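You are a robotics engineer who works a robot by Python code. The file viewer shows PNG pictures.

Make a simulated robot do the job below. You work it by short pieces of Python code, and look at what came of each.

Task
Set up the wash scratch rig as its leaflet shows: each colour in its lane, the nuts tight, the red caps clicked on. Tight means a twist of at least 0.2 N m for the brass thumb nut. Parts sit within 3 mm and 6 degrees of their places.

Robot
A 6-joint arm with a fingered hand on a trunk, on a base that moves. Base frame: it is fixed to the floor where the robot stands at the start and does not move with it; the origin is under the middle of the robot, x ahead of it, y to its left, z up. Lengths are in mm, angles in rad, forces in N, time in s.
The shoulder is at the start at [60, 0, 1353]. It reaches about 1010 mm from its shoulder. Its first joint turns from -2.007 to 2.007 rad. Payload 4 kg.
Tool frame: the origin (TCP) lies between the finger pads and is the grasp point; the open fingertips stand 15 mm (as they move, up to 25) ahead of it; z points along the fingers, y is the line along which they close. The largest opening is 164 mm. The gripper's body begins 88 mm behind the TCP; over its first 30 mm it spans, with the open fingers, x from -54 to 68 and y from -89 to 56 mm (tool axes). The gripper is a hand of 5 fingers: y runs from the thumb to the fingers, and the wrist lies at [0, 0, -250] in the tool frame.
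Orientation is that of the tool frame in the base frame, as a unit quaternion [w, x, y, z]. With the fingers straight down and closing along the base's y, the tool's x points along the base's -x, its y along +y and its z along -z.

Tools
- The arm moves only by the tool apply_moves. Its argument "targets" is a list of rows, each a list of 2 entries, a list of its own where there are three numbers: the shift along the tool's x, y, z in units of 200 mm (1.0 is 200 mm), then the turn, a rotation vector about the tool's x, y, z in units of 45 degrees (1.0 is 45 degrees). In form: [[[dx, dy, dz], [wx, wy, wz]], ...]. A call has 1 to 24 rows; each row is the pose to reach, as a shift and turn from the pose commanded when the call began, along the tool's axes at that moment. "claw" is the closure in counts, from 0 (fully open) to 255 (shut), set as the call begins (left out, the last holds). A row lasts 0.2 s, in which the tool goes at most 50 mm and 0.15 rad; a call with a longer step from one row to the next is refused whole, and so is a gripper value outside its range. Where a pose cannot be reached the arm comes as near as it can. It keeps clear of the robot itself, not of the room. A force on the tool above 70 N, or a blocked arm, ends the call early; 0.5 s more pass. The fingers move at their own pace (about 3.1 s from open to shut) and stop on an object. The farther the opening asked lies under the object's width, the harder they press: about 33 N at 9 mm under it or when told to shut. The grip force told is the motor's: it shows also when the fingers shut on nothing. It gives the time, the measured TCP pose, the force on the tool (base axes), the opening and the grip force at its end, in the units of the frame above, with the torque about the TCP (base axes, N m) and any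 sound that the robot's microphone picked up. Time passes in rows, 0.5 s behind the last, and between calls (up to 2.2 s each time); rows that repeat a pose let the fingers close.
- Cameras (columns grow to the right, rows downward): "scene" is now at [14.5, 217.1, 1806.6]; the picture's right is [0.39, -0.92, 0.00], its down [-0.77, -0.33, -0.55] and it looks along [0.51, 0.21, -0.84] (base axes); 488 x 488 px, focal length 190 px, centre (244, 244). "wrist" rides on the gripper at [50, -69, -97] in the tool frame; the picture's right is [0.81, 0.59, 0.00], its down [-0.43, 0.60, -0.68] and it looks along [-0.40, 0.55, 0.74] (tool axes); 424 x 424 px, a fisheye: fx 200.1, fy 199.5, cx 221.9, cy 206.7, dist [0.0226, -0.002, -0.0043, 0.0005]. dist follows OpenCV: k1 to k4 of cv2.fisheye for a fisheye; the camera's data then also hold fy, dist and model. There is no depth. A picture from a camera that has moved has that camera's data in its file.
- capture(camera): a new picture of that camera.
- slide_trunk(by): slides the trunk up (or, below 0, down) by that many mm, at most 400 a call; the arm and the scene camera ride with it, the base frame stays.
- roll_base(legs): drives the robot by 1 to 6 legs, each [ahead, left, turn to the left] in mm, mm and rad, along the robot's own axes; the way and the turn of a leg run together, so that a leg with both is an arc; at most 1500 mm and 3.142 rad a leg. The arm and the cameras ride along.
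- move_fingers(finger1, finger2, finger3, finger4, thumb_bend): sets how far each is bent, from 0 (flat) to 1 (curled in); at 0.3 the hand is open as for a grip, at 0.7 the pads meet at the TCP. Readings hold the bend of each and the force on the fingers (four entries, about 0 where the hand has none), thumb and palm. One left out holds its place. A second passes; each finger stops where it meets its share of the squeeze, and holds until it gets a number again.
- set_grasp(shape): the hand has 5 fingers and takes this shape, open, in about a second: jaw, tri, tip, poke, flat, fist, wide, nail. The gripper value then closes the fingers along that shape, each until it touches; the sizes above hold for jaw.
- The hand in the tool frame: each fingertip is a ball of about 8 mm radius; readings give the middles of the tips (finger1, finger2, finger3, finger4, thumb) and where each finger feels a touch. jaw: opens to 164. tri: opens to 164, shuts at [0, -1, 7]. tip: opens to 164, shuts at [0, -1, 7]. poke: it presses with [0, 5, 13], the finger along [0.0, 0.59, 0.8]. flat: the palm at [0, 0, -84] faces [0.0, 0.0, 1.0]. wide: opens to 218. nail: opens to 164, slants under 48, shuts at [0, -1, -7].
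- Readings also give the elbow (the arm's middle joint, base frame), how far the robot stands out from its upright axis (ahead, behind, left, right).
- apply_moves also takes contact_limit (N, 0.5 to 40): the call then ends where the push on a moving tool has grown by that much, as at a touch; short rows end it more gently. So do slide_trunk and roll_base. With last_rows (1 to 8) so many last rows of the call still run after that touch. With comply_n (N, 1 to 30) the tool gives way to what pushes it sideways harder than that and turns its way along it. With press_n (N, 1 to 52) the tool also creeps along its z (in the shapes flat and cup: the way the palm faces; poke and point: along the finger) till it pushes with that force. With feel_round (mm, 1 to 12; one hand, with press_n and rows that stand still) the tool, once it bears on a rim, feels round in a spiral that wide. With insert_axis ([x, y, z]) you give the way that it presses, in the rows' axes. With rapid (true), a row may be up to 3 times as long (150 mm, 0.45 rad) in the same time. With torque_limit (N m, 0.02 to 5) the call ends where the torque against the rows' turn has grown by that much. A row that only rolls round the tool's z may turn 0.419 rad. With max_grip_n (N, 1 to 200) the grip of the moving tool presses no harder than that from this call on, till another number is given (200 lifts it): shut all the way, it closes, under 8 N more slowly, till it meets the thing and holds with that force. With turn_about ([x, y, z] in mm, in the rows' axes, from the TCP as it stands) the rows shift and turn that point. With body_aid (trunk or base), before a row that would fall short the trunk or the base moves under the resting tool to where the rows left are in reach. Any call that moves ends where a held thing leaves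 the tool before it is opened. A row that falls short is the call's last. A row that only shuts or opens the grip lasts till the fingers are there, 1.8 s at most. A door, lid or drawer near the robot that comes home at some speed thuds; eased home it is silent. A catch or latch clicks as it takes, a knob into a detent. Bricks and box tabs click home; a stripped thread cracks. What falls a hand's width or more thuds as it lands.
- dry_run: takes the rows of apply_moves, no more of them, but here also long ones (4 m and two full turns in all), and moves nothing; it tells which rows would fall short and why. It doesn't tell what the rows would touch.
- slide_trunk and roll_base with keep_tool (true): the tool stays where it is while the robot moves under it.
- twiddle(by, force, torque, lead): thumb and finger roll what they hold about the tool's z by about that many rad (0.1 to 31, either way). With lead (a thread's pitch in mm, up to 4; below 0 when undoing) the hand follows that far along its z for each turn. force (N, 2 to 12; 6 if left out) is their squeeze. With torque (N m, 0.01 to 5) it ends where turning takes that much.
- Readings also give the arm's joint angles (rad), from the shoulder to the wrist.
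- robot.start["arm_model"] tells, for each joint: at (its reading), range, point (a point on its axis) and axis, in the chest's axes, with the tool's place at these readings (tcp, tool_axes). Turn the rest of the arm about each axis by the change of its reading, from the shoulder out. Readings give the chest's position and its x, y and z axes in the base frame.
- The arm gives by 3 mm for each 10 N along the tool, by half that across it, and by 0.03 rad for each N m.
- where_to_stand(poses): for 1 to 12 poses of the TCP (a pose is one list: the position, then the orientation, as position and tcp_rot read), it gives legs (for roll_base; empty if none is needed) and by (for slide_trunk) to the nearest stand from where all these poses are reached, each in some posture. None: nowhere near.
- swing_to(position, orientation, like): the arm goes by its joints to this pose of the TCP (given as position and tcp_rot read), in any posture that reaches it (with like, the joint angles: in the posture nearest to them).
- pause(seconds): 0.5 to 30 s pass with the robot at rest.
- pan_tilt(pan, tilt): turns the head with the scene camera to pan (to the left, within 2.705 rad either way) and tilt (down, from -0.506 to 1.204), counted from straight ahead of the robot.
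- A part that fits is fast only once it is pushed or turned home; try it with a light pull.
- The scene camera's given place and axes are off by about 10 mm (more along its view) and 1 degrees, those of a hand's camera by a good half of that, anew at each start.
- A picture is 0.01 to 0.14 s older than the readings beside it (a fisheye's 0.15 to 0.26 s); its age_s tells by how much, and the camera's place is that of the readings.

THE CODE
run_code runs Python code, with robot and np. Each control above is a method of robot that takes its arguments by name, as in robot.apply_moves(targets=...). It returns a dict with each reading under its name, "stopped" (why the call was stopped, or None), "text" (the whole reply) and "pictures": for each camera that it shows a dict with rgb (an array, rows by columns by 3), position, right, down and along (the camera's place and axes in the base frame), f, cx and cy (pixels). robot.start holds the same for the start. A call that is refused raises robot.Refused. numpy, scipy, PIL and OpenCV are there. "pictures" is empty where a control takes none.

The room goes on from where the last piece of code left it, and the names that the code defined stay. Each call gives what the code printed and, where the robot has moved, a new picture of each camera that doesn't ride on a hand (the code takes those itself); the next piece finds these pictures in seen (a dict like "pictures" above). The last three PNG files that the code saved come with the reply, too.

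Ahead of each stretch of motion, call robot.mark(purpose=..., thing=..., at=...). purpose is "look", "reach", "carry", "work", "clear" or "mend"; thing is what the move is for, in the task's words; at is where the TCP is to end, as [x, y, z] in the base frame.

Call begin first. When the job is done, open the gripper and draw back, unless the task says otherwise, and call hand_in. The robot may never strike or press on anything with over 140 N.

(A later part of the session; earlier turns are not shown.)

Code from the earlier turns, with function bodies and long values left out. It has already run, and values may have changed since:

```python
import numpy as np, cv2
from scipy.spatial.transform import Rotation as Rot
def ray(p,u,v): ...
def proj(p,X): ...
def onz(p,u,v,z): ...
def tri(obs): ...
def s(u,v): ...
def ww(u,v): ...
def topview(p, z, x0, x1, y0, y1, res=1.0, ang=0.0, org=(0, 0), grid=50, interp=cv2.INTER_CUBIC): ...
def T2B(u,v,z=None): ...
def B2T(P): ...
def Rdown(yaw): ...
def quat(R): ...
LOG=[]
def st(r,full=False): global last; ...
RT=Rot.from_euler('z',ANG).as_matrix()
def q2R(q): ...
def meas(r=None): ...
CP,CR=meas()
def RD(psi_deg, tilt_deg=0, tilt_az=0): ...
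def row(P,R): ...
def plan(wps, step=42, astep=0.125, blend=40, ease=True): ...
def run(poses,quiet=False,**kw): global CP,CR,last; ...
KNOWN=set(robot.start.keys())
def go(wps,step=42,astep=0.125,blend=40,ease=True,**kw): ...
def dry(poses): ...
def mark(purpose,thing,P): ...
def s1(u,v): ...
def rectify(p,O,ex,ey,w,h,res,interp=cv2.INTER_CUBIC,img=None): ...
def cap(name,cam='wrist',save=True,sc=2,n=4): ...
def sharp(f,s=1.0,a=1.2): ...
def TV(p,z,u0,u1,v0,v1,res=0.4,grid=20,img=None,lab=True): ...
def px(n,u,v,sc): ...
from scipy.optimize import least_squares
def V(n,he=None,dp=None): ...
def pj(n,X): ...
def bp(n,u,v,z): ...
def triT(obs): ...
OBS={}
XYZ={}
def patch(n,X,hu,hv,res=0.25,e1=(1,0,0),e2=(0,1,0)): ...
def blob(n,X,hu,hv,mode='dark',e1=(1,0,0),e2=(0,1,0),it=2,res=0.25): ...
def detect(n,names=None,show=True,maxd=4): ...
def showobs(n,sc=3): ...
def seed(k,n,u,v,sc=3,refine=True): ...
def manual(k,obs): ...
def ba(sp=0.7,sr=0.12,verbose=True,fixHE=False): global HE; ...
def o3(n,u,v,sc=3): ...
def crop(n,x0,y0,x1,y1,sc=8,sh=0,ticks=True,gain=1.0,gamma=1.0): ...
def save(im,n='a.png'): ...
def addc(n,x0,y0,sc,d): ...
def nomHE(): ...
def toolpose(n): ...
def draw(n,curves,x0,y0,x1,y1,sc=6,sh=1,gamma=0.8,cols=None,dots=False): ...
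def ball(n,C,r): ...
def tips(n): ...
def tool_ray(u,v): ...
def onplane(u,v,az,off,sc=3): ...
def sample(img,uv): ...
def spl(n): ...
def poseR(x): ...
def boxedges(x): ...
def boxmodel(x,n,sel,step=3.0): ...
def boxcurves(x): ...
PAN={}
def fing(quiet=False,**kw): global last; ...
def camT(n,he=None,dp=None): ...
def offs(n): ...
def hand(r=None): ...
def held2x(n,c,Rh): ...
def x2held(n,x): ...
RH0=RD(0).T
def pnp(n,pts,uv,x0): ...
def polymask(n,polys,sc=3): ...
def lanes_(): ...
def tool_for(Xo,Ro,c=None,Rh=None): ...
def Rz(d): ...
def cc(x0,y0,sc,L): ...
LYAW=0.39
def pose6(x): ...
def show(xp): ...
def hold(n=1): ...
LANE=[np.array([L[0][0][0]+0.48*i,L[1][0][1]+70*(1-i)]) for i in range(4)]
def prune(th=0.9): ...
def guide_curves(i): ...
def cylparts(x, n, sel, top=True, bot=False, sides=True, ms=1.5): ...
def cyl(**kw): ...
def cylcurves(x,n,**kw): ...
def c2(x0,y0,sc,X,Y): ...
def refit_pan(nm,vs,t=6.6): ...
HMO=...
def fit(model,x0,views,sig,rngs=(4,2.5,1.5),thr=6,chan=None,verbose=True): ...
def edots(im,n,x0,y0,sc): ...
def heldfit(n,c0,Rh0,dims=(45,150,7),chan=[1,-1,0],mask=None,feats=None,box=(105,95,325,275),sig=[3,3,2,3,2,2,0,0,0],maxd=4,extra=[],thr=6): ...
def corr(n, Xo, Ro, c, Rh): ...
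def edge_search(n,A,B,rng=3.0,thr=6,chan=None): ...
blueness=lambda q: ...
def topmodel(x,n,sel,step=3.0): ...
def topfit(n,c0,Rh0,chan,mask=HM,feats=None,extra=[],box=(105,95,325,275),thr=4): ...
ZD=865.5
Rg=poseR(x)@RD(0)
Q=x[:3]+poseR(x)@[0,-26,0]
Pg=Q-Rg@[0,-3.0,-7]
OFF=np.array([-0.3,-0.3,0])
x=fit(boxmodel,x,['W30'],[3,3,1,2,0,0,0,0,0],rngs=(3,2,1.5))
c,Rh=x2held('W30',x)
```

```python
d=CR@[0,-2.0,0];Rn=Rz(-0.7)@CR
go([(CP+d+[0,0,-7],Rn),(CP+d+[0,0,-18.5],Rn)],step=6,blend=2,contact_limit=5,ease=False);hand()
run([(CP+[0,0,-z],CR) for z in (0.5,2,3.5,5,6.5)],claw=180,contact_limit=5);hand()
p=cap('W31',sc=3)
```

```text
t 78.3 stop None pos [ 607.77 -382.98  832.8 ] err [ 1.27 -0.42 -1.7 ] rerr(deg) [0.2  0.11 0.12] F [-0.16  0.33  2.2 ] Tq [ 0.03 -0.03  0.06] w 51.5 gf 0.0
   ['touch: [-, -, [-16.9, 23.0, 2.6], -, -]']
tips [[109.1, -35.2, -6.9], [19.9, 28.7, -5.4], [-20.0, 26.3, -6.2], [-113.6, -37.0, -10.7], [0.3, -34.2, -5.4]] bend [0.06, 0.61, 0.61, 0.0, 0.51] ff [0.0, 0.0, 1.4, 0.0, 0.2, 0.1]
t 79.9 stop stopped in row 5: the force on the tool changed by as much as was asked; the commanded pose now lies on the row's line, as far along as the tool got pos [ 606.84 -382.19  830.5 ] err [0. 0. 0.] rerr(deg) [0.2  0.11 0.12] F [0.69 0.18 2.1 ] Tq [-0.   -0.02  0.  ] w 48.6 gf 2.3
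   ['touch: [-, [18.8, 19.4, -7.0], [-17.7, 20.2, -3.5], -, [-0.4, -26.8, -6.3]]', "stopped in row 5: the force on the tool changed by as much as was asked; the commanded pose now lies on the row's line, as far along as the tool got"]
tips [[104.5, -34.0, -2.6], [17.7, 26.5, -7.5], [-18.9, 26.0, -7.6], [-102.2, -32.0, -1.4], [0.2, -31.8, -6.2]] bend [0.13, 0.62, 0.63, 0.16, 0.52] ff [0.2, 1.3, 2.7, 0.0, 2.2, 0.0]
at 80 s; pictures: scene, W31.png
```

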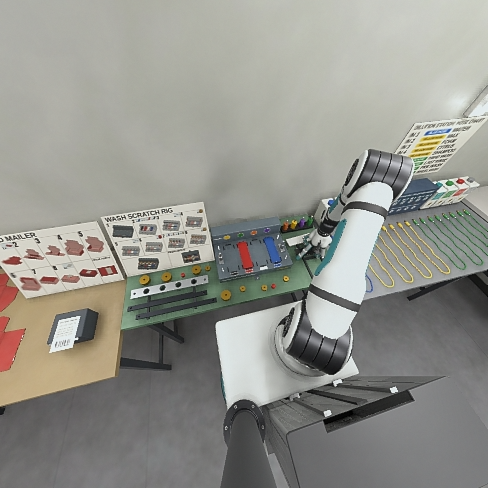

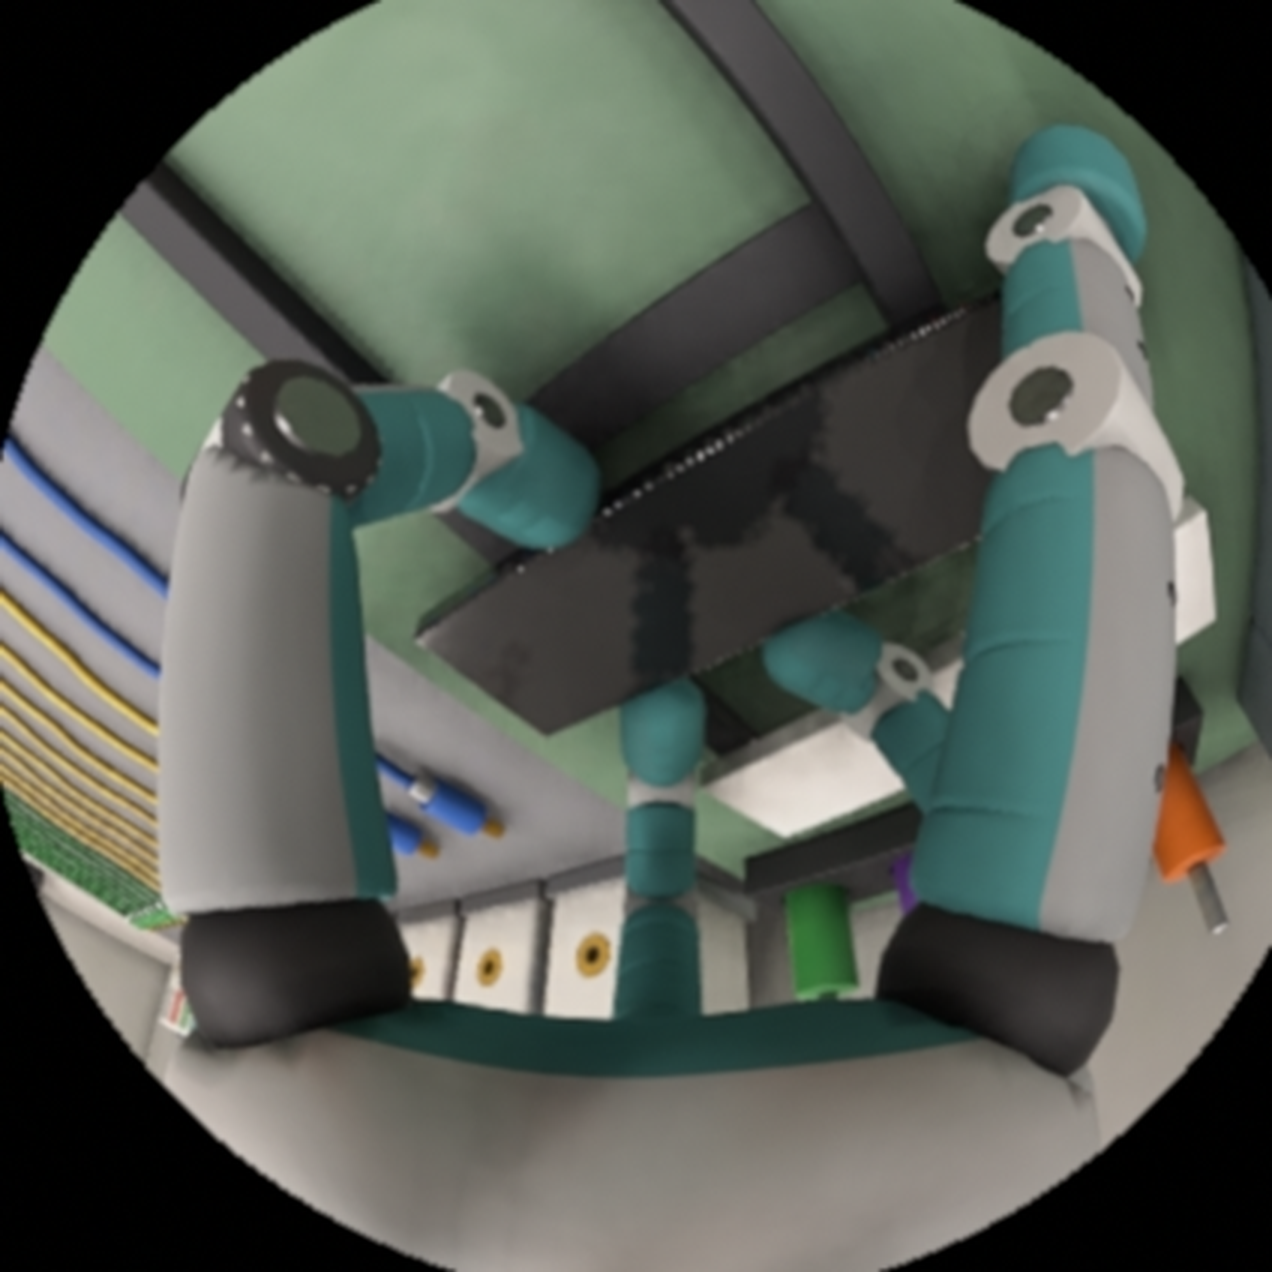

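```python
mark('carry','black panel',(605,50,867))
run([(CP+[0,0,z],CR) for z in (-0.3,-0.3,0,2,8,18,28)],claw=255);hand()
print(last['text'].split('touch')[-1][:120])
ff=last['finger forces']
if min(ff[1],ff[2],ff[4])>2.5:
    HC,HR=np.array([26,-3.3,-6.5]),RH0
    OFF=np.array([0.5,-0.5,-0.5])
    P,R=tool_for(*pose6(np.array([*LANE[0],ZD+8+14,-90+LYAW,0,0])));print(P)
    go([((605,-378,950),RD(-4)),((598,10,952),RD(-80)),(P-OFF+[0,0,60],R),(P-OFF,R)],step=32,astep=0.11,blend=25);hand()
    fing(finger1=0.0,finger4=0.0)
p=cap('W32',sc=3)
```

```text
t 82.1 stop None pos [ 606.81 -384.39  859.6 ] err [-0.02 -2.2   1.1 ] rerr(deg) [0.3  0.17 0.12] F [-0.53 -0.5  -1.  ] Tq [-0.01  0.05  0.02] w 46.9 gf 11.7
   ['touch: [[91.5, -24.1, -8.1], [18.1, 19.4, -6.7], [-18.4, 18.2, -7.3], -, [0.0, -25.5, -7.6]]']
tips [[95.9, -32.4, 2.3], [17.8, 25.4, -8.2], [-18.1, 24.4, -7.9], [-89.0, -29.2, 4.9], [0.7, -31.3, -6.9]] bend [0.21, 0.64, 0.64, 0.27, 0.52] ff [1.0, 8.0, 5.4, 0.0, 11.5, 0.0]
: [[91.5, -24.1, -8.1], [18.1, 19.4, -6.7], [-18.4, 18.2, -7.3], -, [0.0, -25.5, -7.6]]
joint angles: [0.672, 0.808, 0.0
[604.65  49.72 881.  ]
t 87.3 stop None pos [604.96  46.93 883.3 ] err [ 0.81 -3.29  1.8 ] rerr(deg) [ 0.11 -0.03  0.28] F [-0.11 -0.98 -1.2 ] Tq [0.02 0.03 0.01] w 47.0 gf 12.0
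   ['touch: [[88.1, -22.3, -8.0], [17.8, 19.2, -6.4], [-17.9, 17.5, -7.2], -, [0.5, -25.4, -7.2]]']
tips [[92.0, -30.8, 4.4], [18.2, 25.2, -8.3], [-18.1, 24.4, -7.9], [-89.0, -29.2, 4.9], [0.7, -31.3, -6.9]] bend [0.24, 0.64, 0.64, 0.27, 0.52] ff [2.0, 10.0, 5.1, 0.1, 12.0, 0.0]
t 88.3 None tips [[108.3, -36.8, -7.0], [18.2, 25.2, -8.3], [-18.5, 25.3, -7.0], [-103.8, -33.7, -3.7], [0.7, -31.3, -6.9]] bend [0.1, 0.63, 0.64, 0.14, 0.52] ff [0.0, 6.2, 5.1, 0.1, 10.9, 0.1] F [ 0.1   0.17 -1.2 ] w 92.7 gf 11.3 ['mean force: [-0.38, -0.3, -0.36]', 'touch: [-, [19.1, 19.2, -7.1], [-18.2, 18.2, -6.3], -, [0.1, -25.8, -6.8]]']
at 88 s; pictures: scene, W32.png
```

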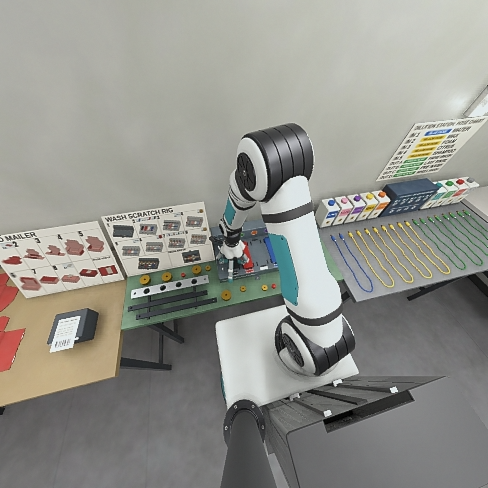

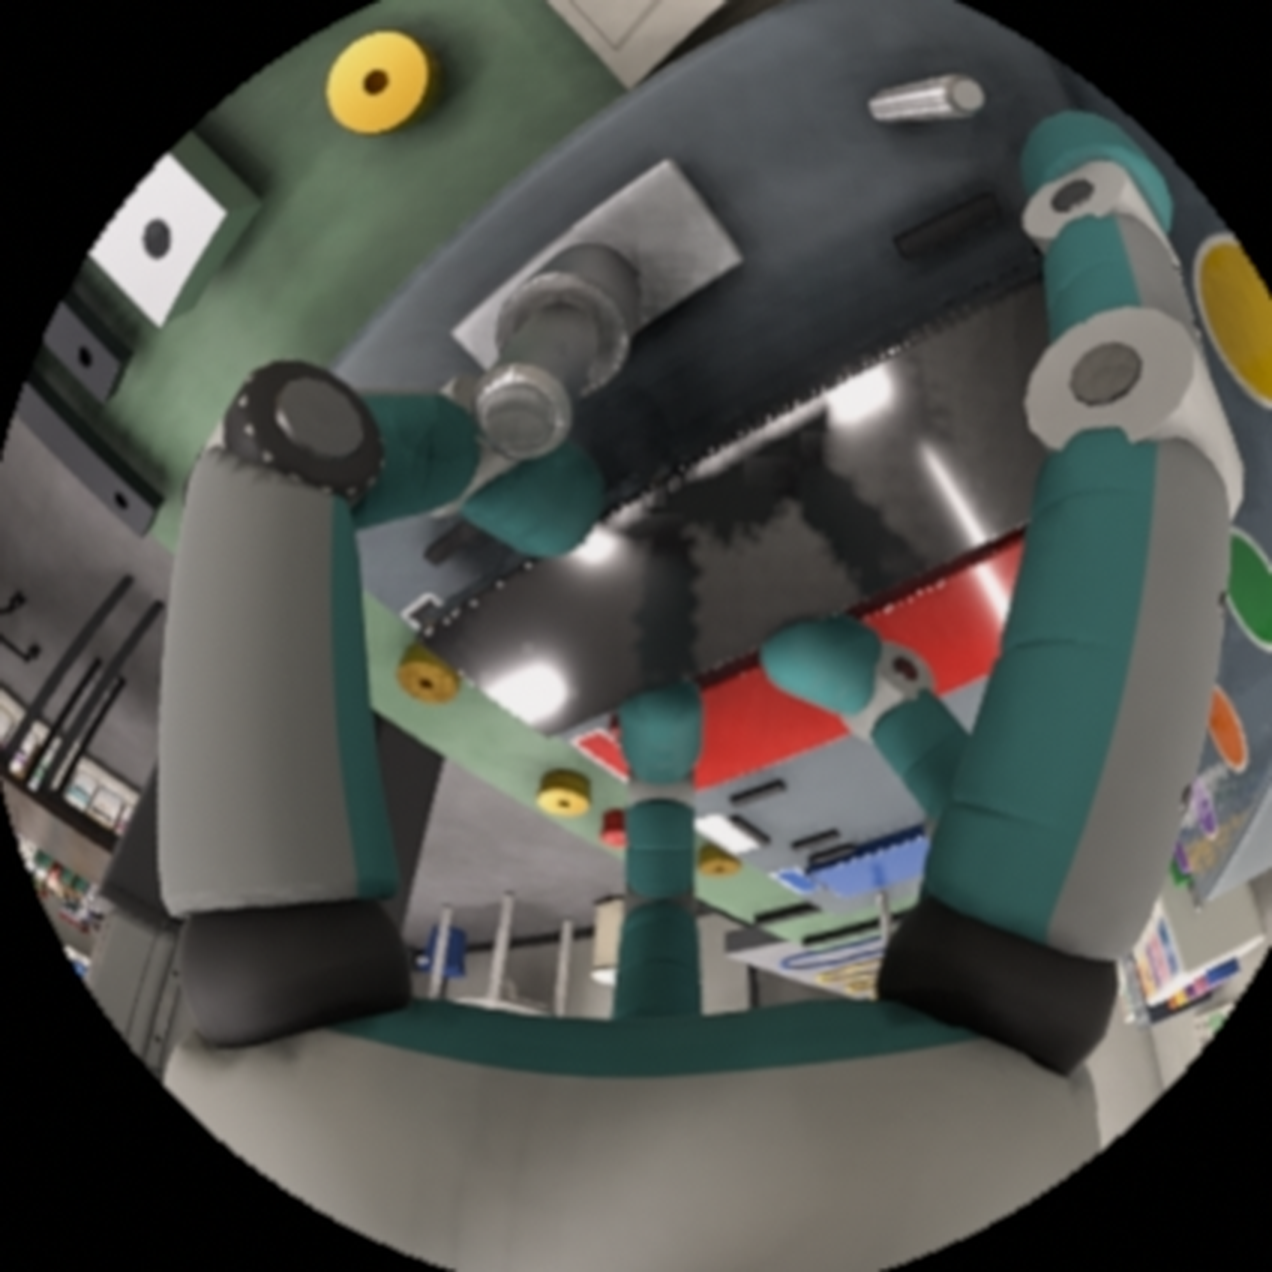

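```python
save(crop('W32',130,15,370,255,6,1,gamma=0.5),'a.png')
for k,u,v in [('nD',375,82),('nC',426,684),('nB',564,803),('bh0',156,238)]: seed(k,'W32',u,v)
print(detect('W32',['g010','g200','g201'],maxd=4))
for k in OBS:
    if 'W32' in OBS[k]: print(k,OBS[k]['W32'],pj('W32',XYZ[k]))
```

```text
no refine bh0 W32
['g200', 'g201']
g200 [252.04 263.28] [251.33 262.59]
g201 [271.28 279.28] [270.71 278.38]
nB [187.59 267.45] [186.7  267.42]
nD [124.74  26.97] [123.2  27. ]
bh0 [51.67 79.  ] [50.43 79.18]
nC [141.67 227.67] [141.55 228.63]
at 88 s; pictures: a.png
```

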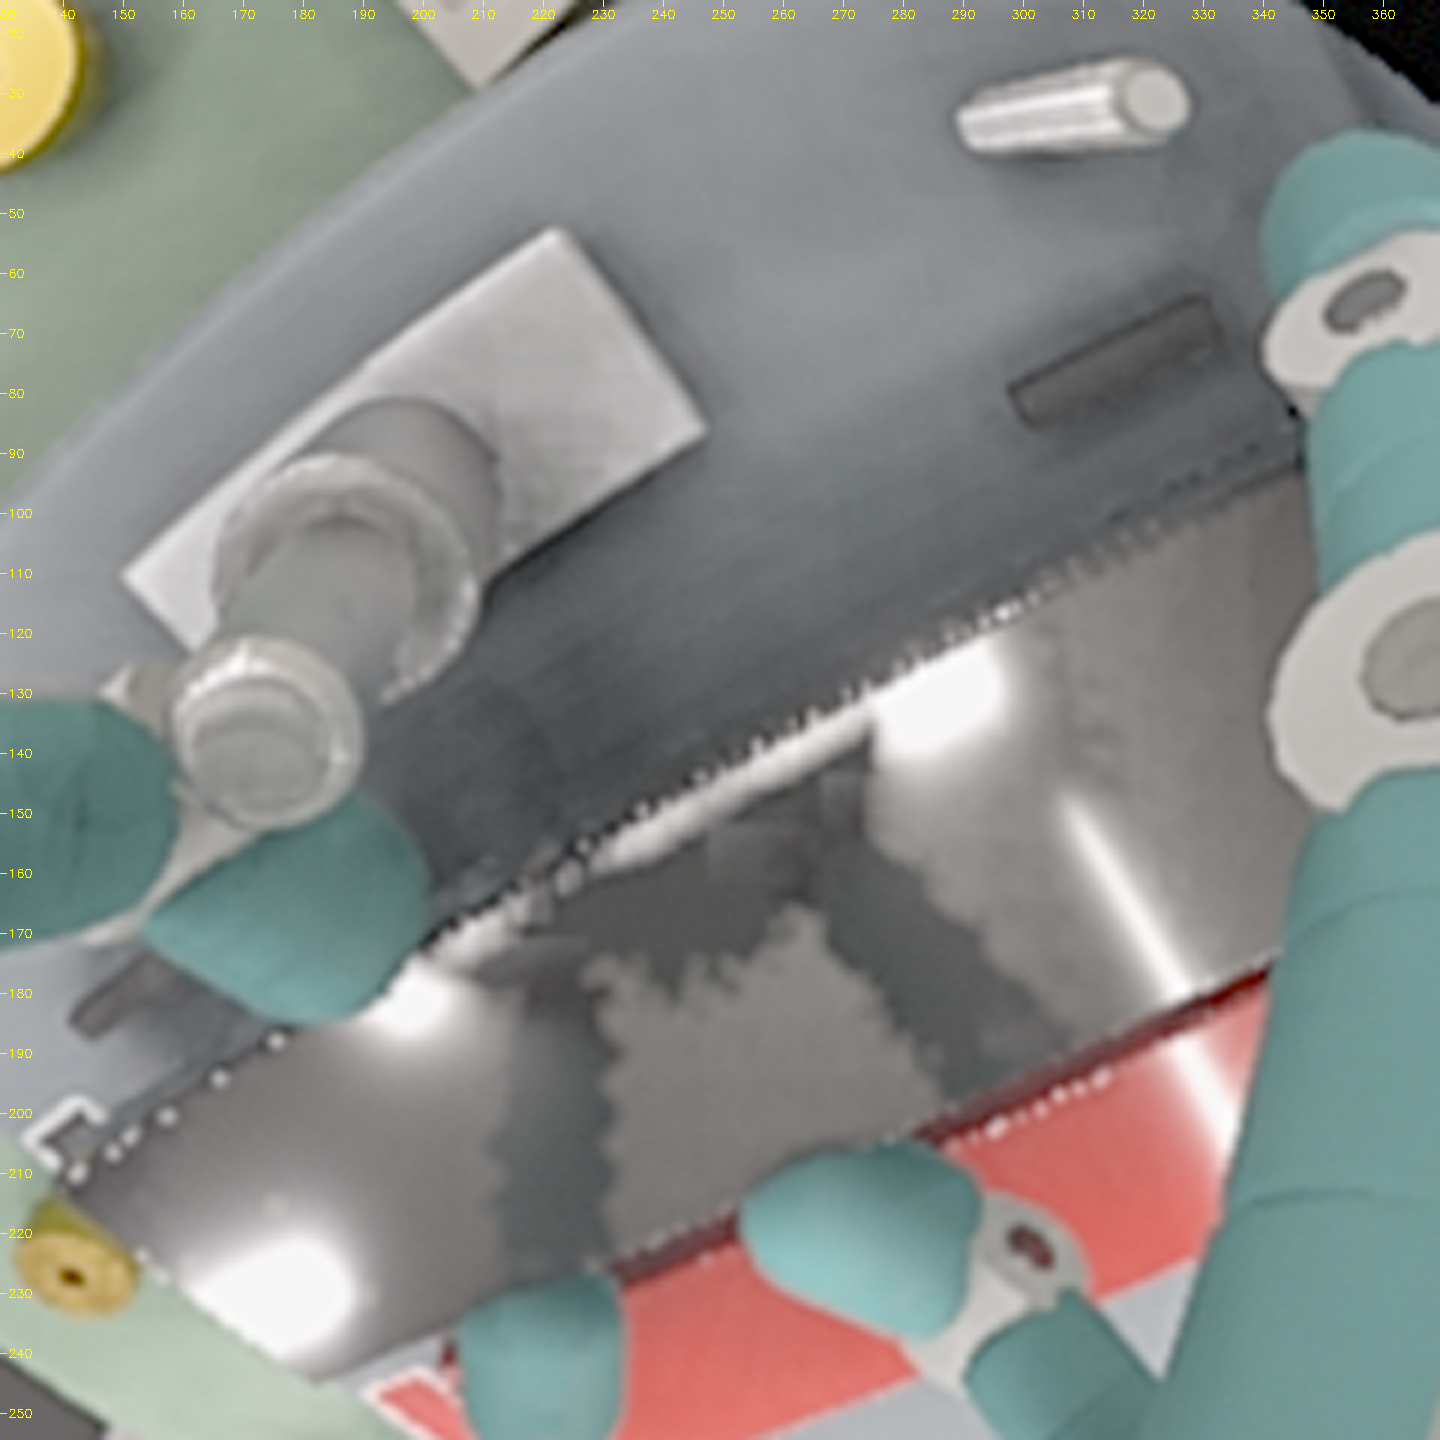

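```python
addc('W32',130,15,6,dict(g010=(1115,362),sRL=(1155,98),pL=(255,755),fLa=(709,431),fLb=(557,226),fLc=(120,577)))
addc('W3',115,25,8,dict(sRL=(342,840),pL=(198,565),fLa=(272,587),fLb=(403,570),fLc=(354,287),sFL=(181,98)))
addc('W4',320,50,8,dict(sFL=(222,117),fLa=(87,642),fLc=(205,332)))
addc('W17',230,245,8,dict(pL=(358,622),fLa=(110,240)));addc('W20',230,215,8,dict(pL=(318,574),fLa=(98,252)))
addc('W24',105,75,6,dict(sFR=(610,186)));addc('W25',105,75,6,dict(sFR=(588,207)));addc('W29',105,65,6,dict(sFR=(641,117)));addc('W1',80,0,6,dict(sFR=(951,349)))
seed('nA','W29',949,138);seed('bolt','W29',980,495)
ba(sp=0.7,sr=0.1,verbose=False);prune();ba(sp=0.7,sr=0.1,verbose=False)
for k in ['sRL','sFL','sFR','pL','fLa','nA','nB','nC','nD','lab1']: print(k,XYZ[k])
def linefit(n,x0,sig,lines,pts=[],dims=(45,150,8)):
    # lines: (corner i, corner j, pixels); pts: (corner i, pixel)
    x0=np.array(x0,float);vv=V(n);w=np.linspace(-.1,1.1,400)[:,None]
    def res(x):
        C,_=boxedges(np.r_[x,dims]);r=[]
        for i,j,uv in lines:
            q=proj(vv,(C[i]*(1-w)+C[j]*w)@RT.T)
            for a in uv:
                k=min(np.linalg.norm(q-a,axis=1).argmin(),398);t=q[k+1]-q[k];t/=np.linalg.norm(t);r.append(t[0]*(a-q[k])[1]-t[1]*(a-q[k])[0])
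        for i,a in pts: r+=list(proj(vv,C[i]@RT.T)-a)
        return np.r_[np.array(r)/0.5,(x-x0)/sig]
    s_=least_squares(res,x0);print('x',s_.x,'res',s_.fun[:-6]*.5);return np.r_[s_.x,dims]
k_=lambda L:cc(130,15,6,L)
x=linefit('W32',held2x('W32',[26,-3.4,-7.5],RH0),np.array([2,2,1,2,2,1.5]),[(1,2,k_([(1295,455),(1005,604),(720,770),(275,1036),(115,1148)])),(0,3,k_([(1275,950),(1000,1087),(700,1232),(430,1340)])),(2,3,k_([(110,1225),(200,1297),(290,1362)]))],dims=(45,150,8))
c,Rh=x2held('W32',x);print('held',c,np.degrees(Rot.from_matrix(Rh@RH0.T).as_rotvec()),'offs',*offs('W32'));print(lanes_(),LANE[0])
g=guide_curves(0);save(draw('W32',boxcurves(x)+g,130,15,370,255,6,gamma=.5,cols=[(255,0,255)]*4+[(0,255,255)]*len(g)))
```

```text
HE [1.93 1.65 3.79] [-0.69 -0.24 -0.2 ] sd [0.31 1.47 1.37] [0.04 0.06 0.06] cost 174.77635632849768 guide z 866.3922710583729
HE [1.93 1.65 3.79] [-0.69 -0.24 -0.2 ] sd [0.31 1.47 1.37] [0.04 0.06 0.06] cost 174.77635632849768 guide z 866.3922710583729
sRL [693.16 103.13 896.18]
sFL [567.91 102.12 899.35]
sFR [ 570.44 -207.78  897.36]
pL [629.32 102.37 926.06]
fLa [654.76  91.95 870.48]
nA [ 480.93 -184.78  833.53]
nB [459.58 -71.27 832.84]
nC [475.8   27.77 832.82]
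nD [616.74 173.97 833.04]
lab1 [540.85 -18.22 865.58]
x [632.06  50.14 890.14 -89.55  -0.28   0.61] res [ 0.38  0.09 -0.92  0.48 -0.1   0.34 -0.1  -0.93  0.89 -0.31  0.21  0.09]
held [26.27 -2.24 -7.28] [-0.33  0.85  0.22] offs [ 1.64 -2.63  1.47] [0.05 0.24 0.28]
[(array([630.63,  52.62, 866.39]), np.float64(0.3968169263699351)), (array([631.32, -17.32, 866.4 ]), np.float64(0.41165412583540073)), (array([631.7 , -87.2 , 866.38]), np.float64(0.29342909818519514)), None] [630.62  53.2 ]
at 88 s; pictures: a.png
```

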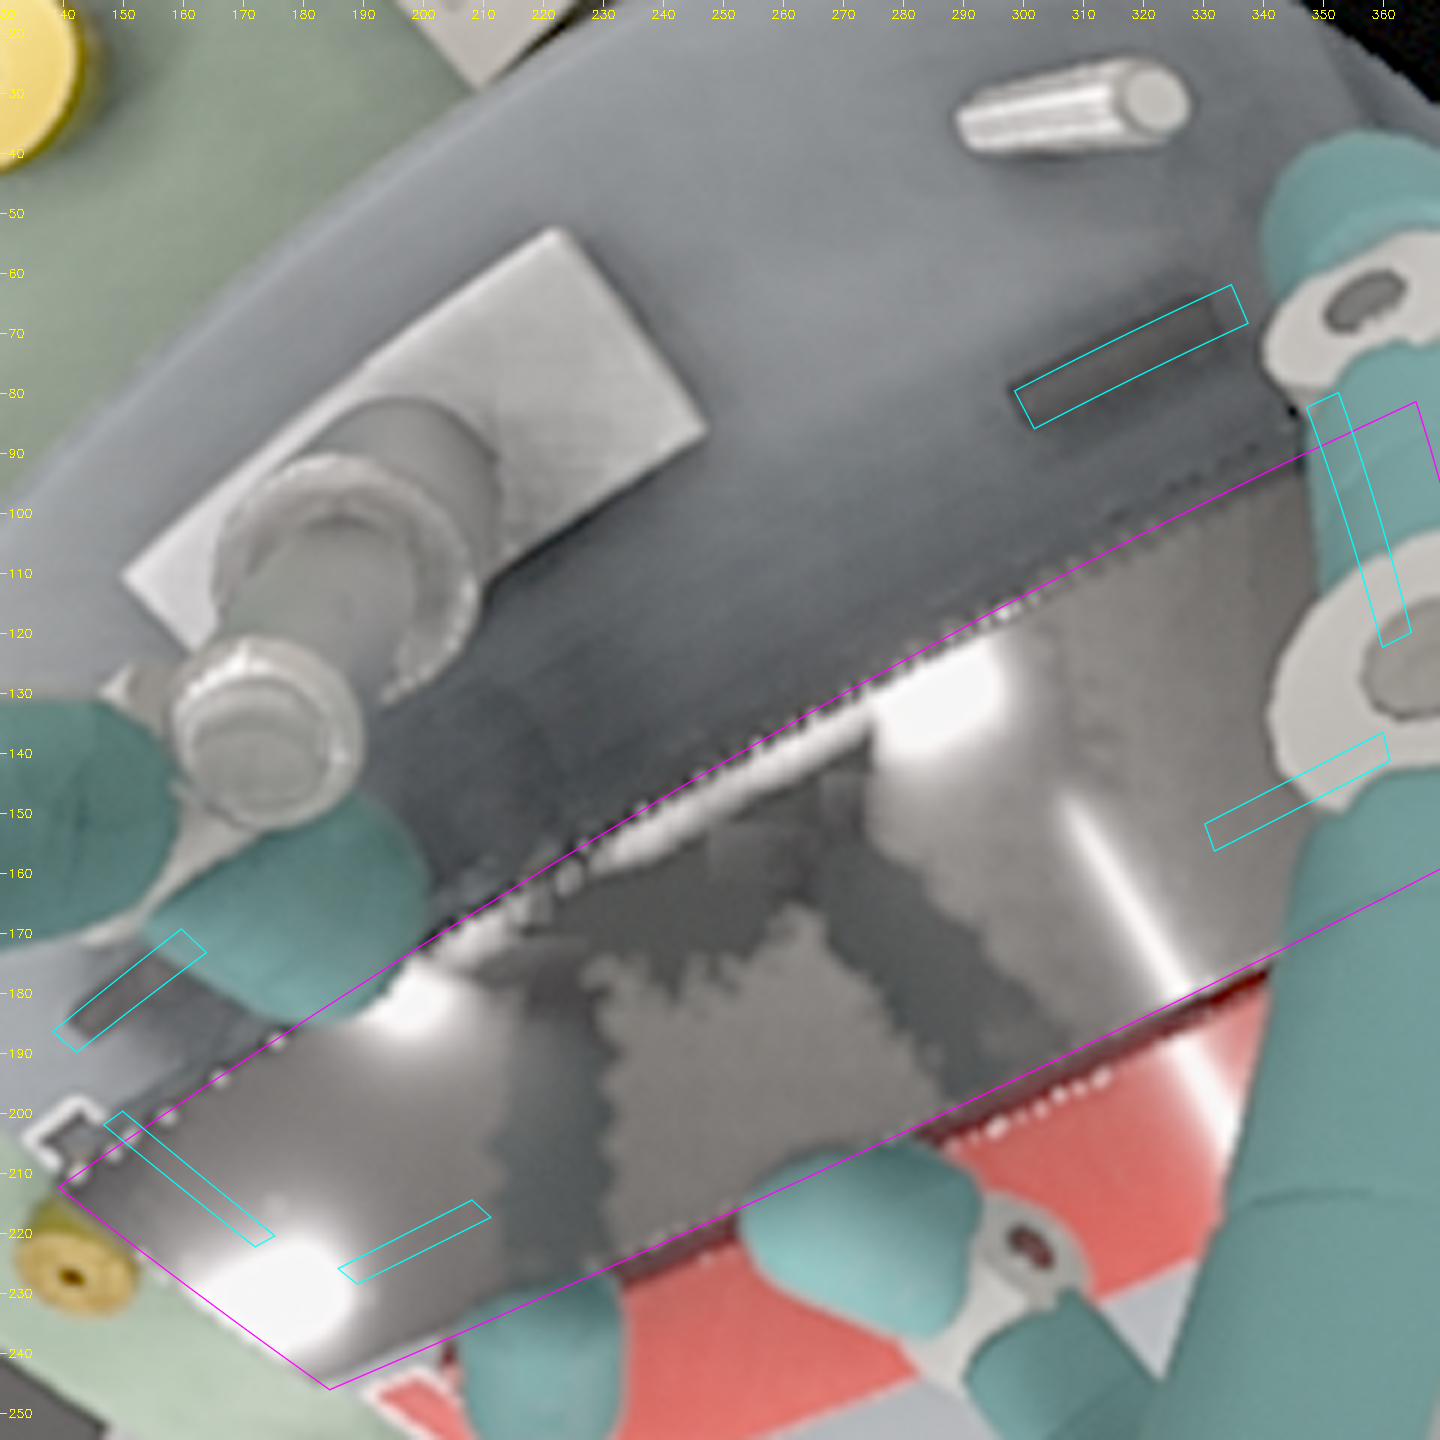

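```python
def upd_lanes():
    global LANE,ZD,LYAW
    L=lanes_();m=np.mean([L[i][0] for i in range(3)],0);LYAW=0.39
    LANE=[m[:2]+(i-1)*70*np.array([np.sin(np.radians(LYAW)),-np.cos(np.radians(LYAW))]) for i in range(4)];ZD=m[2]-1.5
upd_lanes();print(LANE,ZD)
c[1]=-2.8
P,R=corr('W32',*pose6(np.array([*LANE[0],ZD+8,-90+LYAW,x[4],x[5]])),c,Rh)
go([(P+[0,0,7],R),(P+[0,0,-3],R)],step=2.5,blend=1.5,contact_limit=5,ease=False);hand()
p=cap('W33',sc=3,save=False)
for k in ['nD','nC','nB']:
    q=pj('W33',XYZ[k]);seed(k,'W33',q[0],q[1],1)
detect('W33',['g200','g201'],maxd=3);ba(sp=0.7,sr=0.1,verbose=False)
xx=np.r_[held2x('W33',c,Rh),45,150,8];print(xx,offs('W33'))
g=guide_curves(0);save(draw('W33',boxcurves(xx)+g,130,15,370,255,6,gamma=.5,cols=[(255,0,255)]*4+[(0,255,255)]*len(g)))
```

```text
[array([630.74,  52.7 ]), array([631.22, -17.3 ]), array([631.69, -87.3 ]), array([ 632.17, -157.3 ])] 864.8872530449412
t 90.4 stop stopped in row 8: the force on the tool changed by as much as was asked; the commanded pose now lies on the row's line, as far along as the tool got pos [603.52  52.54 868.5 ] err [0. 0. 0.] rerr(deg) [ 0.11 -0.03  0.34] F [ 0.11 -0.41 -0.5 ] Tq [0.02 0.03 0.  ] w 96.1 gf 11.2
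   ['touch: [-, [19.6, 19.5, -7.4], [-17.0, 19.5, -6.7], -, [-0.9, -25.5, -8.1]]', "stopped in row 8: the force on the tool changed by as much as was asked; the commanded pose now lies on the row's line, as far along as the tool got"]
tips [[110.6, -36.9, -9.9], [19.5, 24.8, -7.7], [-16.6, 25.3, -7.6], [-110.9, -35.9, -11.1], [-0.1, -30.6, -7.7]] bend [0.0, 0.63, 0.64, 0.03, 0.52] ff [0.0, 6.1, 4.9, 0.0, 10.6, 0.1]
HE [2.04 1.59 3.72] [-0.7  -0.25 -0.22] sd [0.28 1.45 1.36] [0.04 0.06 0.06] cost 176.19920268916061 guide z 866.4355175645005
[629.72  54.71 875.93 -89.53  -0.26   0.75  45.   150.     8.  ] (array([-0.05, -0.94,  0.2 ]), array([0.07, 0.1 , 0.36]))
at 90 s; pictures: scene, a.png
```

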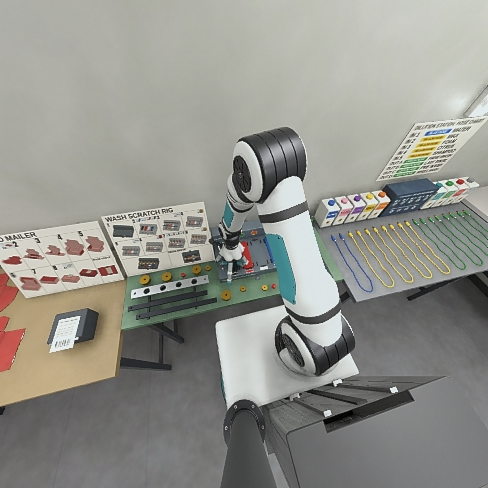

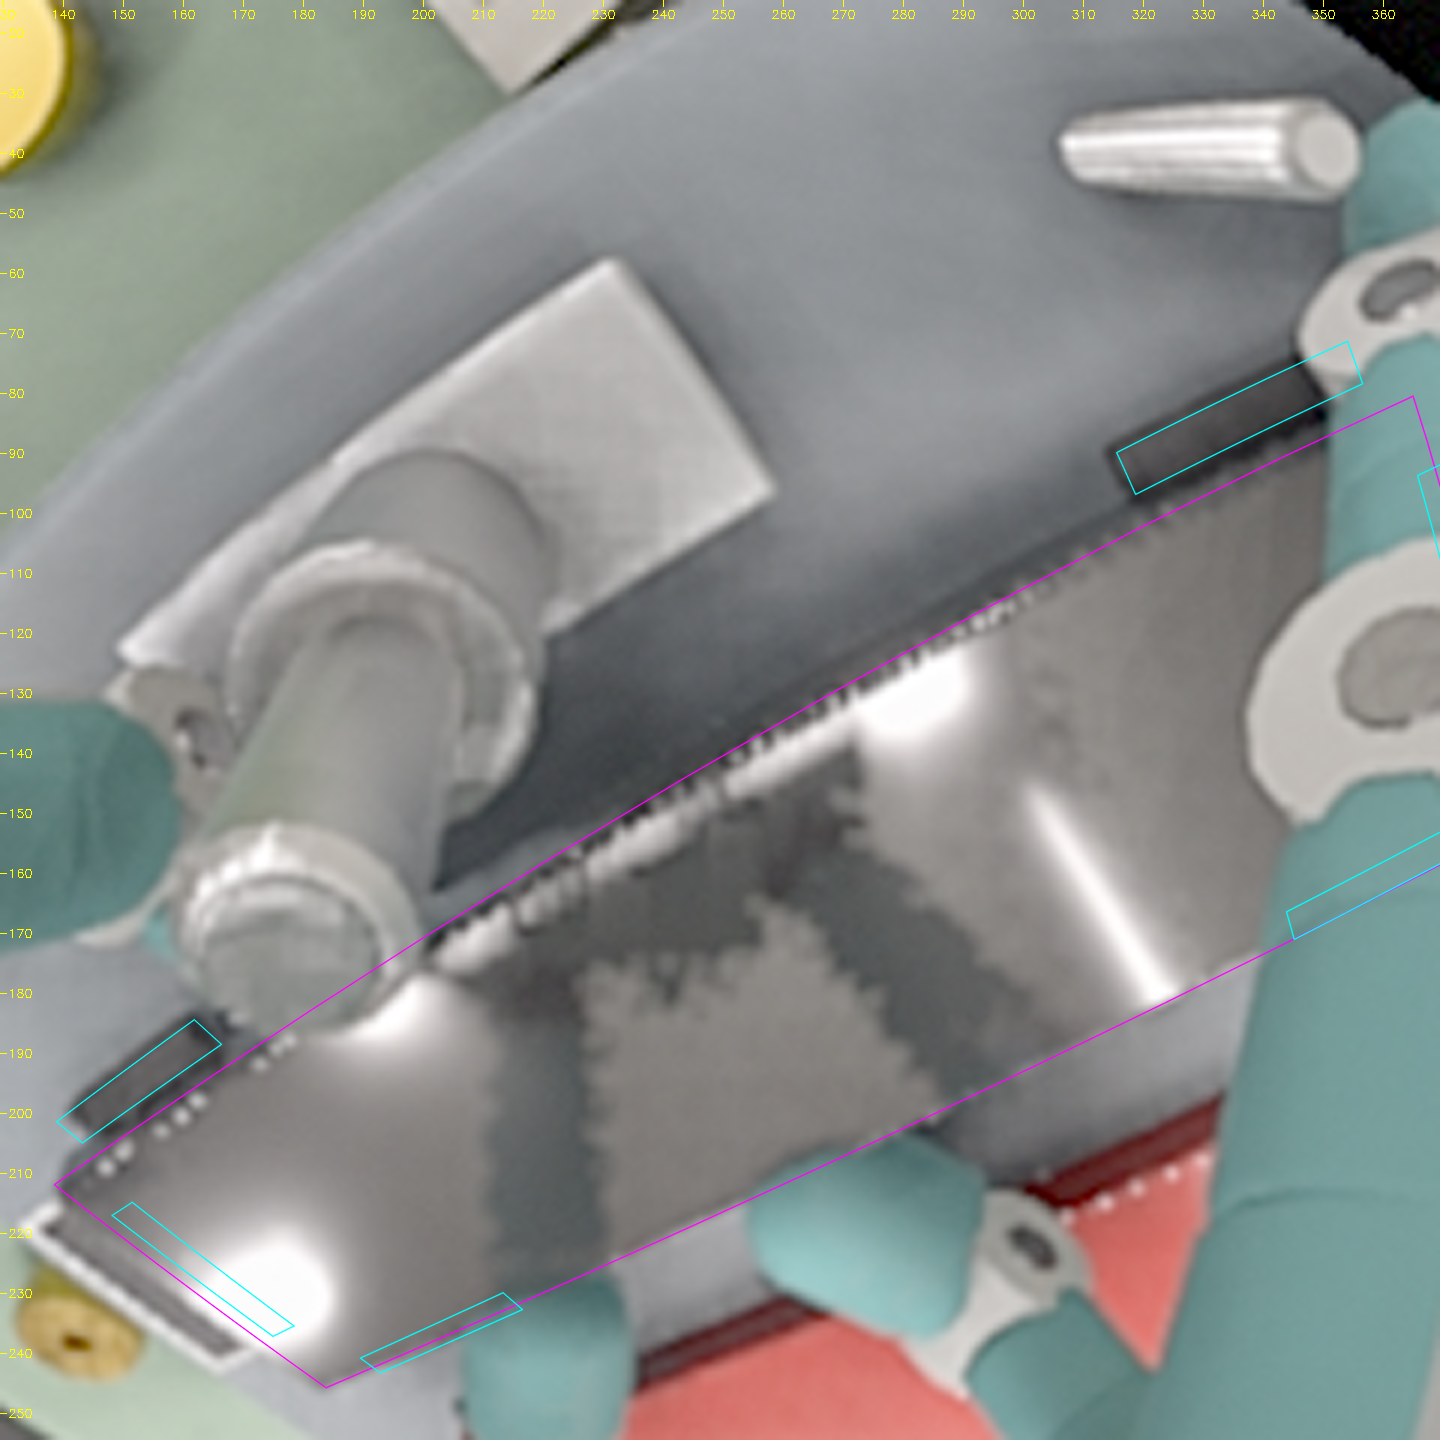

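```python
import re
BOFF=np.zeros(3)
def run(poses,quiet=False,**kw):
    global CP,CR,last
    nc=int(np.ceil(len(poses)/24));per=int(np.ceil(len(poses)/nc))
    for i in range(0,len(poses),per):
        ch=poses[i:i+per]
        r=robot.apply_moves(targets=[row(P,R) for P,R in ch],**kw);last=r;mp,mR=meas(r)
        if r['stopped'] and "row's line" in r['stopped'] and 'press_n' not in kw:
            pts=[CP]+[q[0] for q in ch];k=int(re.search(r'row (\d+)',r['stopped']).group(1));best=None
            for j in range(0,min(k,len(ch))):
                d=pts[j+1]-pts[j];w=np.clip((mp-BOFF-pts[j])@d/max(d@d,1e-9),0,1);q=pts[j]+w*d;e=np.linalg.norm(q-mp+BOFF)
                if best is None or e<=best[0]: best=(e,q,j)
            CP=best[1];Rr=ch[best[2]][1];CR=Rr if Rot.from_matrix(Rr.T@mR).magnitude()<0.02 else mR
        elif not r['stopped'] and 'press_n' in kw and 'feel_round' not in kw and 'comply_n' not in kw:
            ax=ch[-1][1][:,2] if 'insert_axis' not in kw else CR@np.array(kw['insert_axis'],float)
            F=RT.T@np.array(r['ft_force']);CR=ch[-1][1].copy();CP=ch[-1][0]+ax*((mp-BOFF-ch[-1][0])@ax)
        elif r['stopped'] or 'press_n' in kw or 'comply_n' in kw:
            CP=mp-BOFF;CR=ch[-1][1] if Rot.from_matrix(ch[-1][1].T@mR).magnitude()<0.015 else mR
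        else: CP,CR=ch[-1][0].copy(),ch[-1][1].copy()
        LOG.append((r['time'],CP.copy(),mp,'contact_limit' in kw,r['stopped']))
        if r['stopped']: break
    if not quiet:
        print('t',r['time'],'STOP' if r['stopped'] else '','pos',mp,'err',mp-CP,'rerr',np.degrees(Rot.from_matrix(mR@CR.T).as_rotvec()),'F',RT.T@np.array(r['ft_force']),'Tq',RT.T@np.array(r['wrist_torque']),'w',r['gripper_width'],'gf',r['finger_force'])
        extra=[l for l in r['text'].split('\n') if l.split(':')[0] not in KNOWN]
        if extra: print('  ',extra)
    return r
run([(CP+[0.5,-0.8,0.8],CR),(CP+[0.9,-1.6,0.6],CR),(CP+[0.9,-1.6,0.0],CR)]+[(CP+[0.9,-1.6,-z],CR) for z in (1,2.2,3.4,4.6,6)],contact_limit=5);hand()
p=cap('W34',sc=3,save=False)
for k in ['nD','nC','nB']:
    q=pj('W34',XYZ[k]);seed(k,'W34',q[0],q[1],1)
detect('W34',['g200','g201'],maxd=3);ba(sp=0.7,sr=0.1,verbose=False)
xx=np.r_[held2x('W34',c,Rh),45,150,8];print(xx,offs('W34'))
g=guide_curves(0);save(draw('W34',boxcurves(xx)+g,130,55,370,265,6,gamma=.5,cols=[(255,0,255)]*4+[(0,255,255)]*len(g)))
```

```text
t 92.3 STOP pos [602.67  50.72 867.3 ] err [-1.75 -0.22  0.  ] rerr [0.03 0.11 0.34] F [-0.57  0.22  0.1 ] Tq [-0.03  0.04  0.  ] w 99.5 gf 11.3
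   ['touch: [-, [18.6, 19.3, -6.6], [-16.9, 20.0, -7.0], -, [0.1, -26.6, -8.1]]', "stopped in row 7: the force on the tool changed by as much as was asked; the commanded pose now lies on the row's line, as far along as the tool got"]
tips [[113.7, -38.7, -13.2], [19.5, 24.8, -7.7], [-16.6, 25.3, -7.6], [-110.9, -35.9, -11.1], [-0.1, -30.6, -7.7]] bend [0.0, 0.63, 0.63, 0.03, 0.52] ff [0.0, 6.4, 5.0, 0.0, 11.1, 0.1]
HE [2.13 1.65 3.63] [-0.7  -0.25 -0.23] sd [0.27 1.44 1.36] [0.04 0.06 0.06] cost 178.7768720531853 guide z 866.5668747735617
[629.49  53.11 875.07 -89.53  -0.28   0.68  45.   150.     8.  ] (array([-1.19, -0.95,  0.56]), array([0.05, 0.17, 0.36]))
at 92 s; pictures: scene, a.png
```

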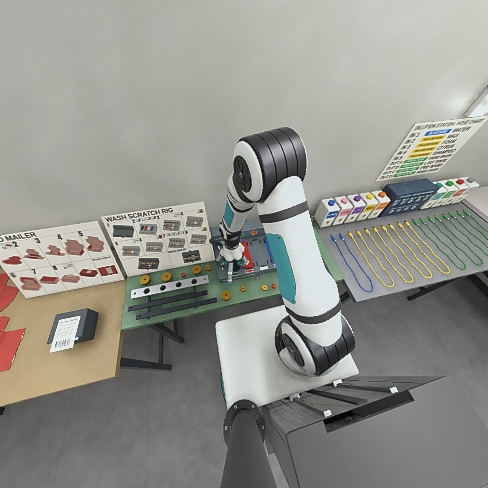

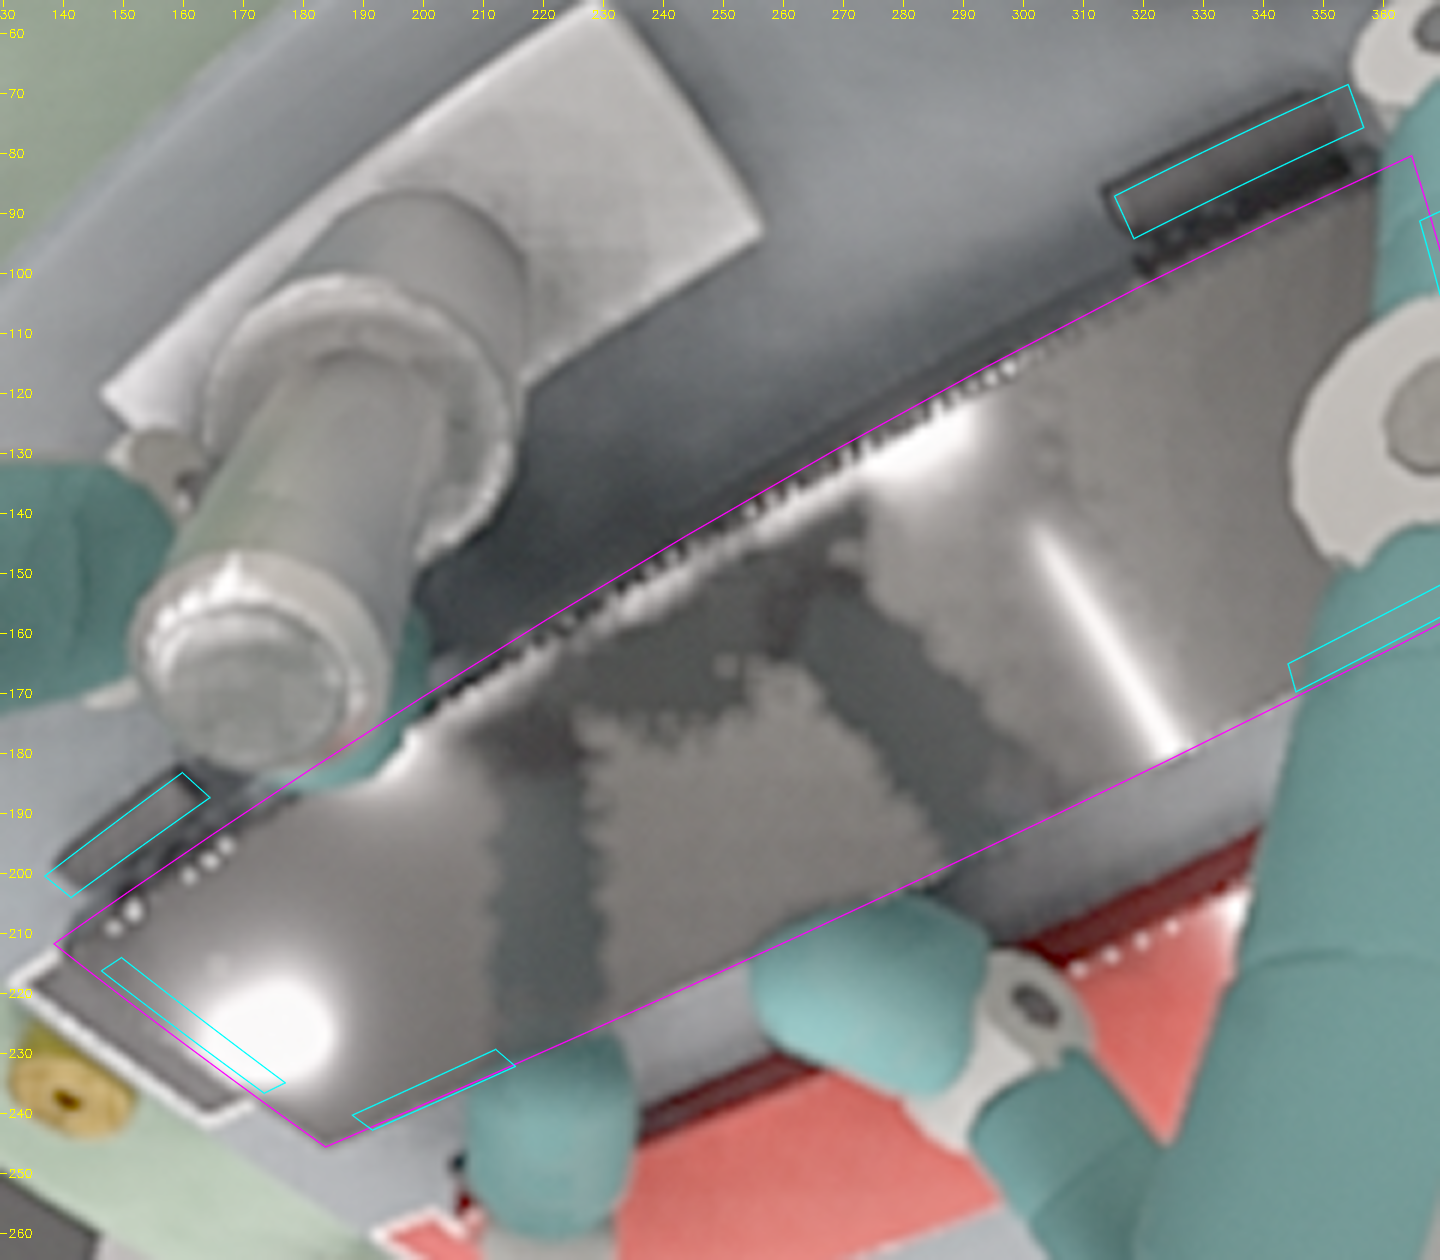

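```python
run([(CP+[u,0,0.3 if u<1.5 else 0],CR) for u in (0.6,1.2,1.6,1.6,1.6,1.6,1.6,1.6,1.6)],press_n=2.5);hand()
p=cap('W35',sc=3,save=False)
for k in ['nD','nC','nB']:
    q=pj('W35',XYZ[k]);seed(k,'W35',q[0],q[1],1)
detect('W35',['g200','g201'],maxd=3);ba(sp=0.7,sr=0.1,verbose=False)
xx=np.r_[held2x('W35',c,Rh),45,150,8];print(xx,offs('W35'))
g=guide_curves(0);save(draw('W35',boxcurves(xx)+g,130,55,370,265,6,gamma=.5,cols=[(255,0,255)]*4+[(0,255,255)]*len(g)))
```

```text
t 94.2  pos [605.04  50.01 867.4 ] err [-0.98 -0.93  0.  ] rerr [0.03 0.11 0.34] F [-3.44  1.46  3.6 ] Tq [-0.01  0.05  0.01] w 98.9 gf 12.6
   ['mean force: [-1.72, -0.61, 2.35]', 'touch: [-, [19.5, 18.8, -7.0], [-18.2, 20.4, -6.7], -, [0.0, -27.6, -6.6]]']
tips [[113.5, -38.3, -12.1], [19.5, 24.8, -7.7], [-17.2, 26.1, -6.4], [-110.9, -35.9, -11.1], [-0.1, -30.6, -7.7]] bend [0.0, 0.63, 0.63, 0.03, 0.52] ff [0.0, 6.4, 5.8, 0.0, 12.8, 0.1]
HE [2.12 1.67 3.65] [-0.7  -0.26 -0.23] sd [0.26 1.43 1.36] [0.04 0.06 0.06] cost 179.9765847638399 guide z 866.5661085161231
[631.27  52.54 875.01 -89.54  -0.24   0.68  45.   150.     8.  ] (array([-1.01, -1.5 ,  0.4 ]), array([0.09, 0.17, 0.36]))
at 94 s; pictures: scene, a.png
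```

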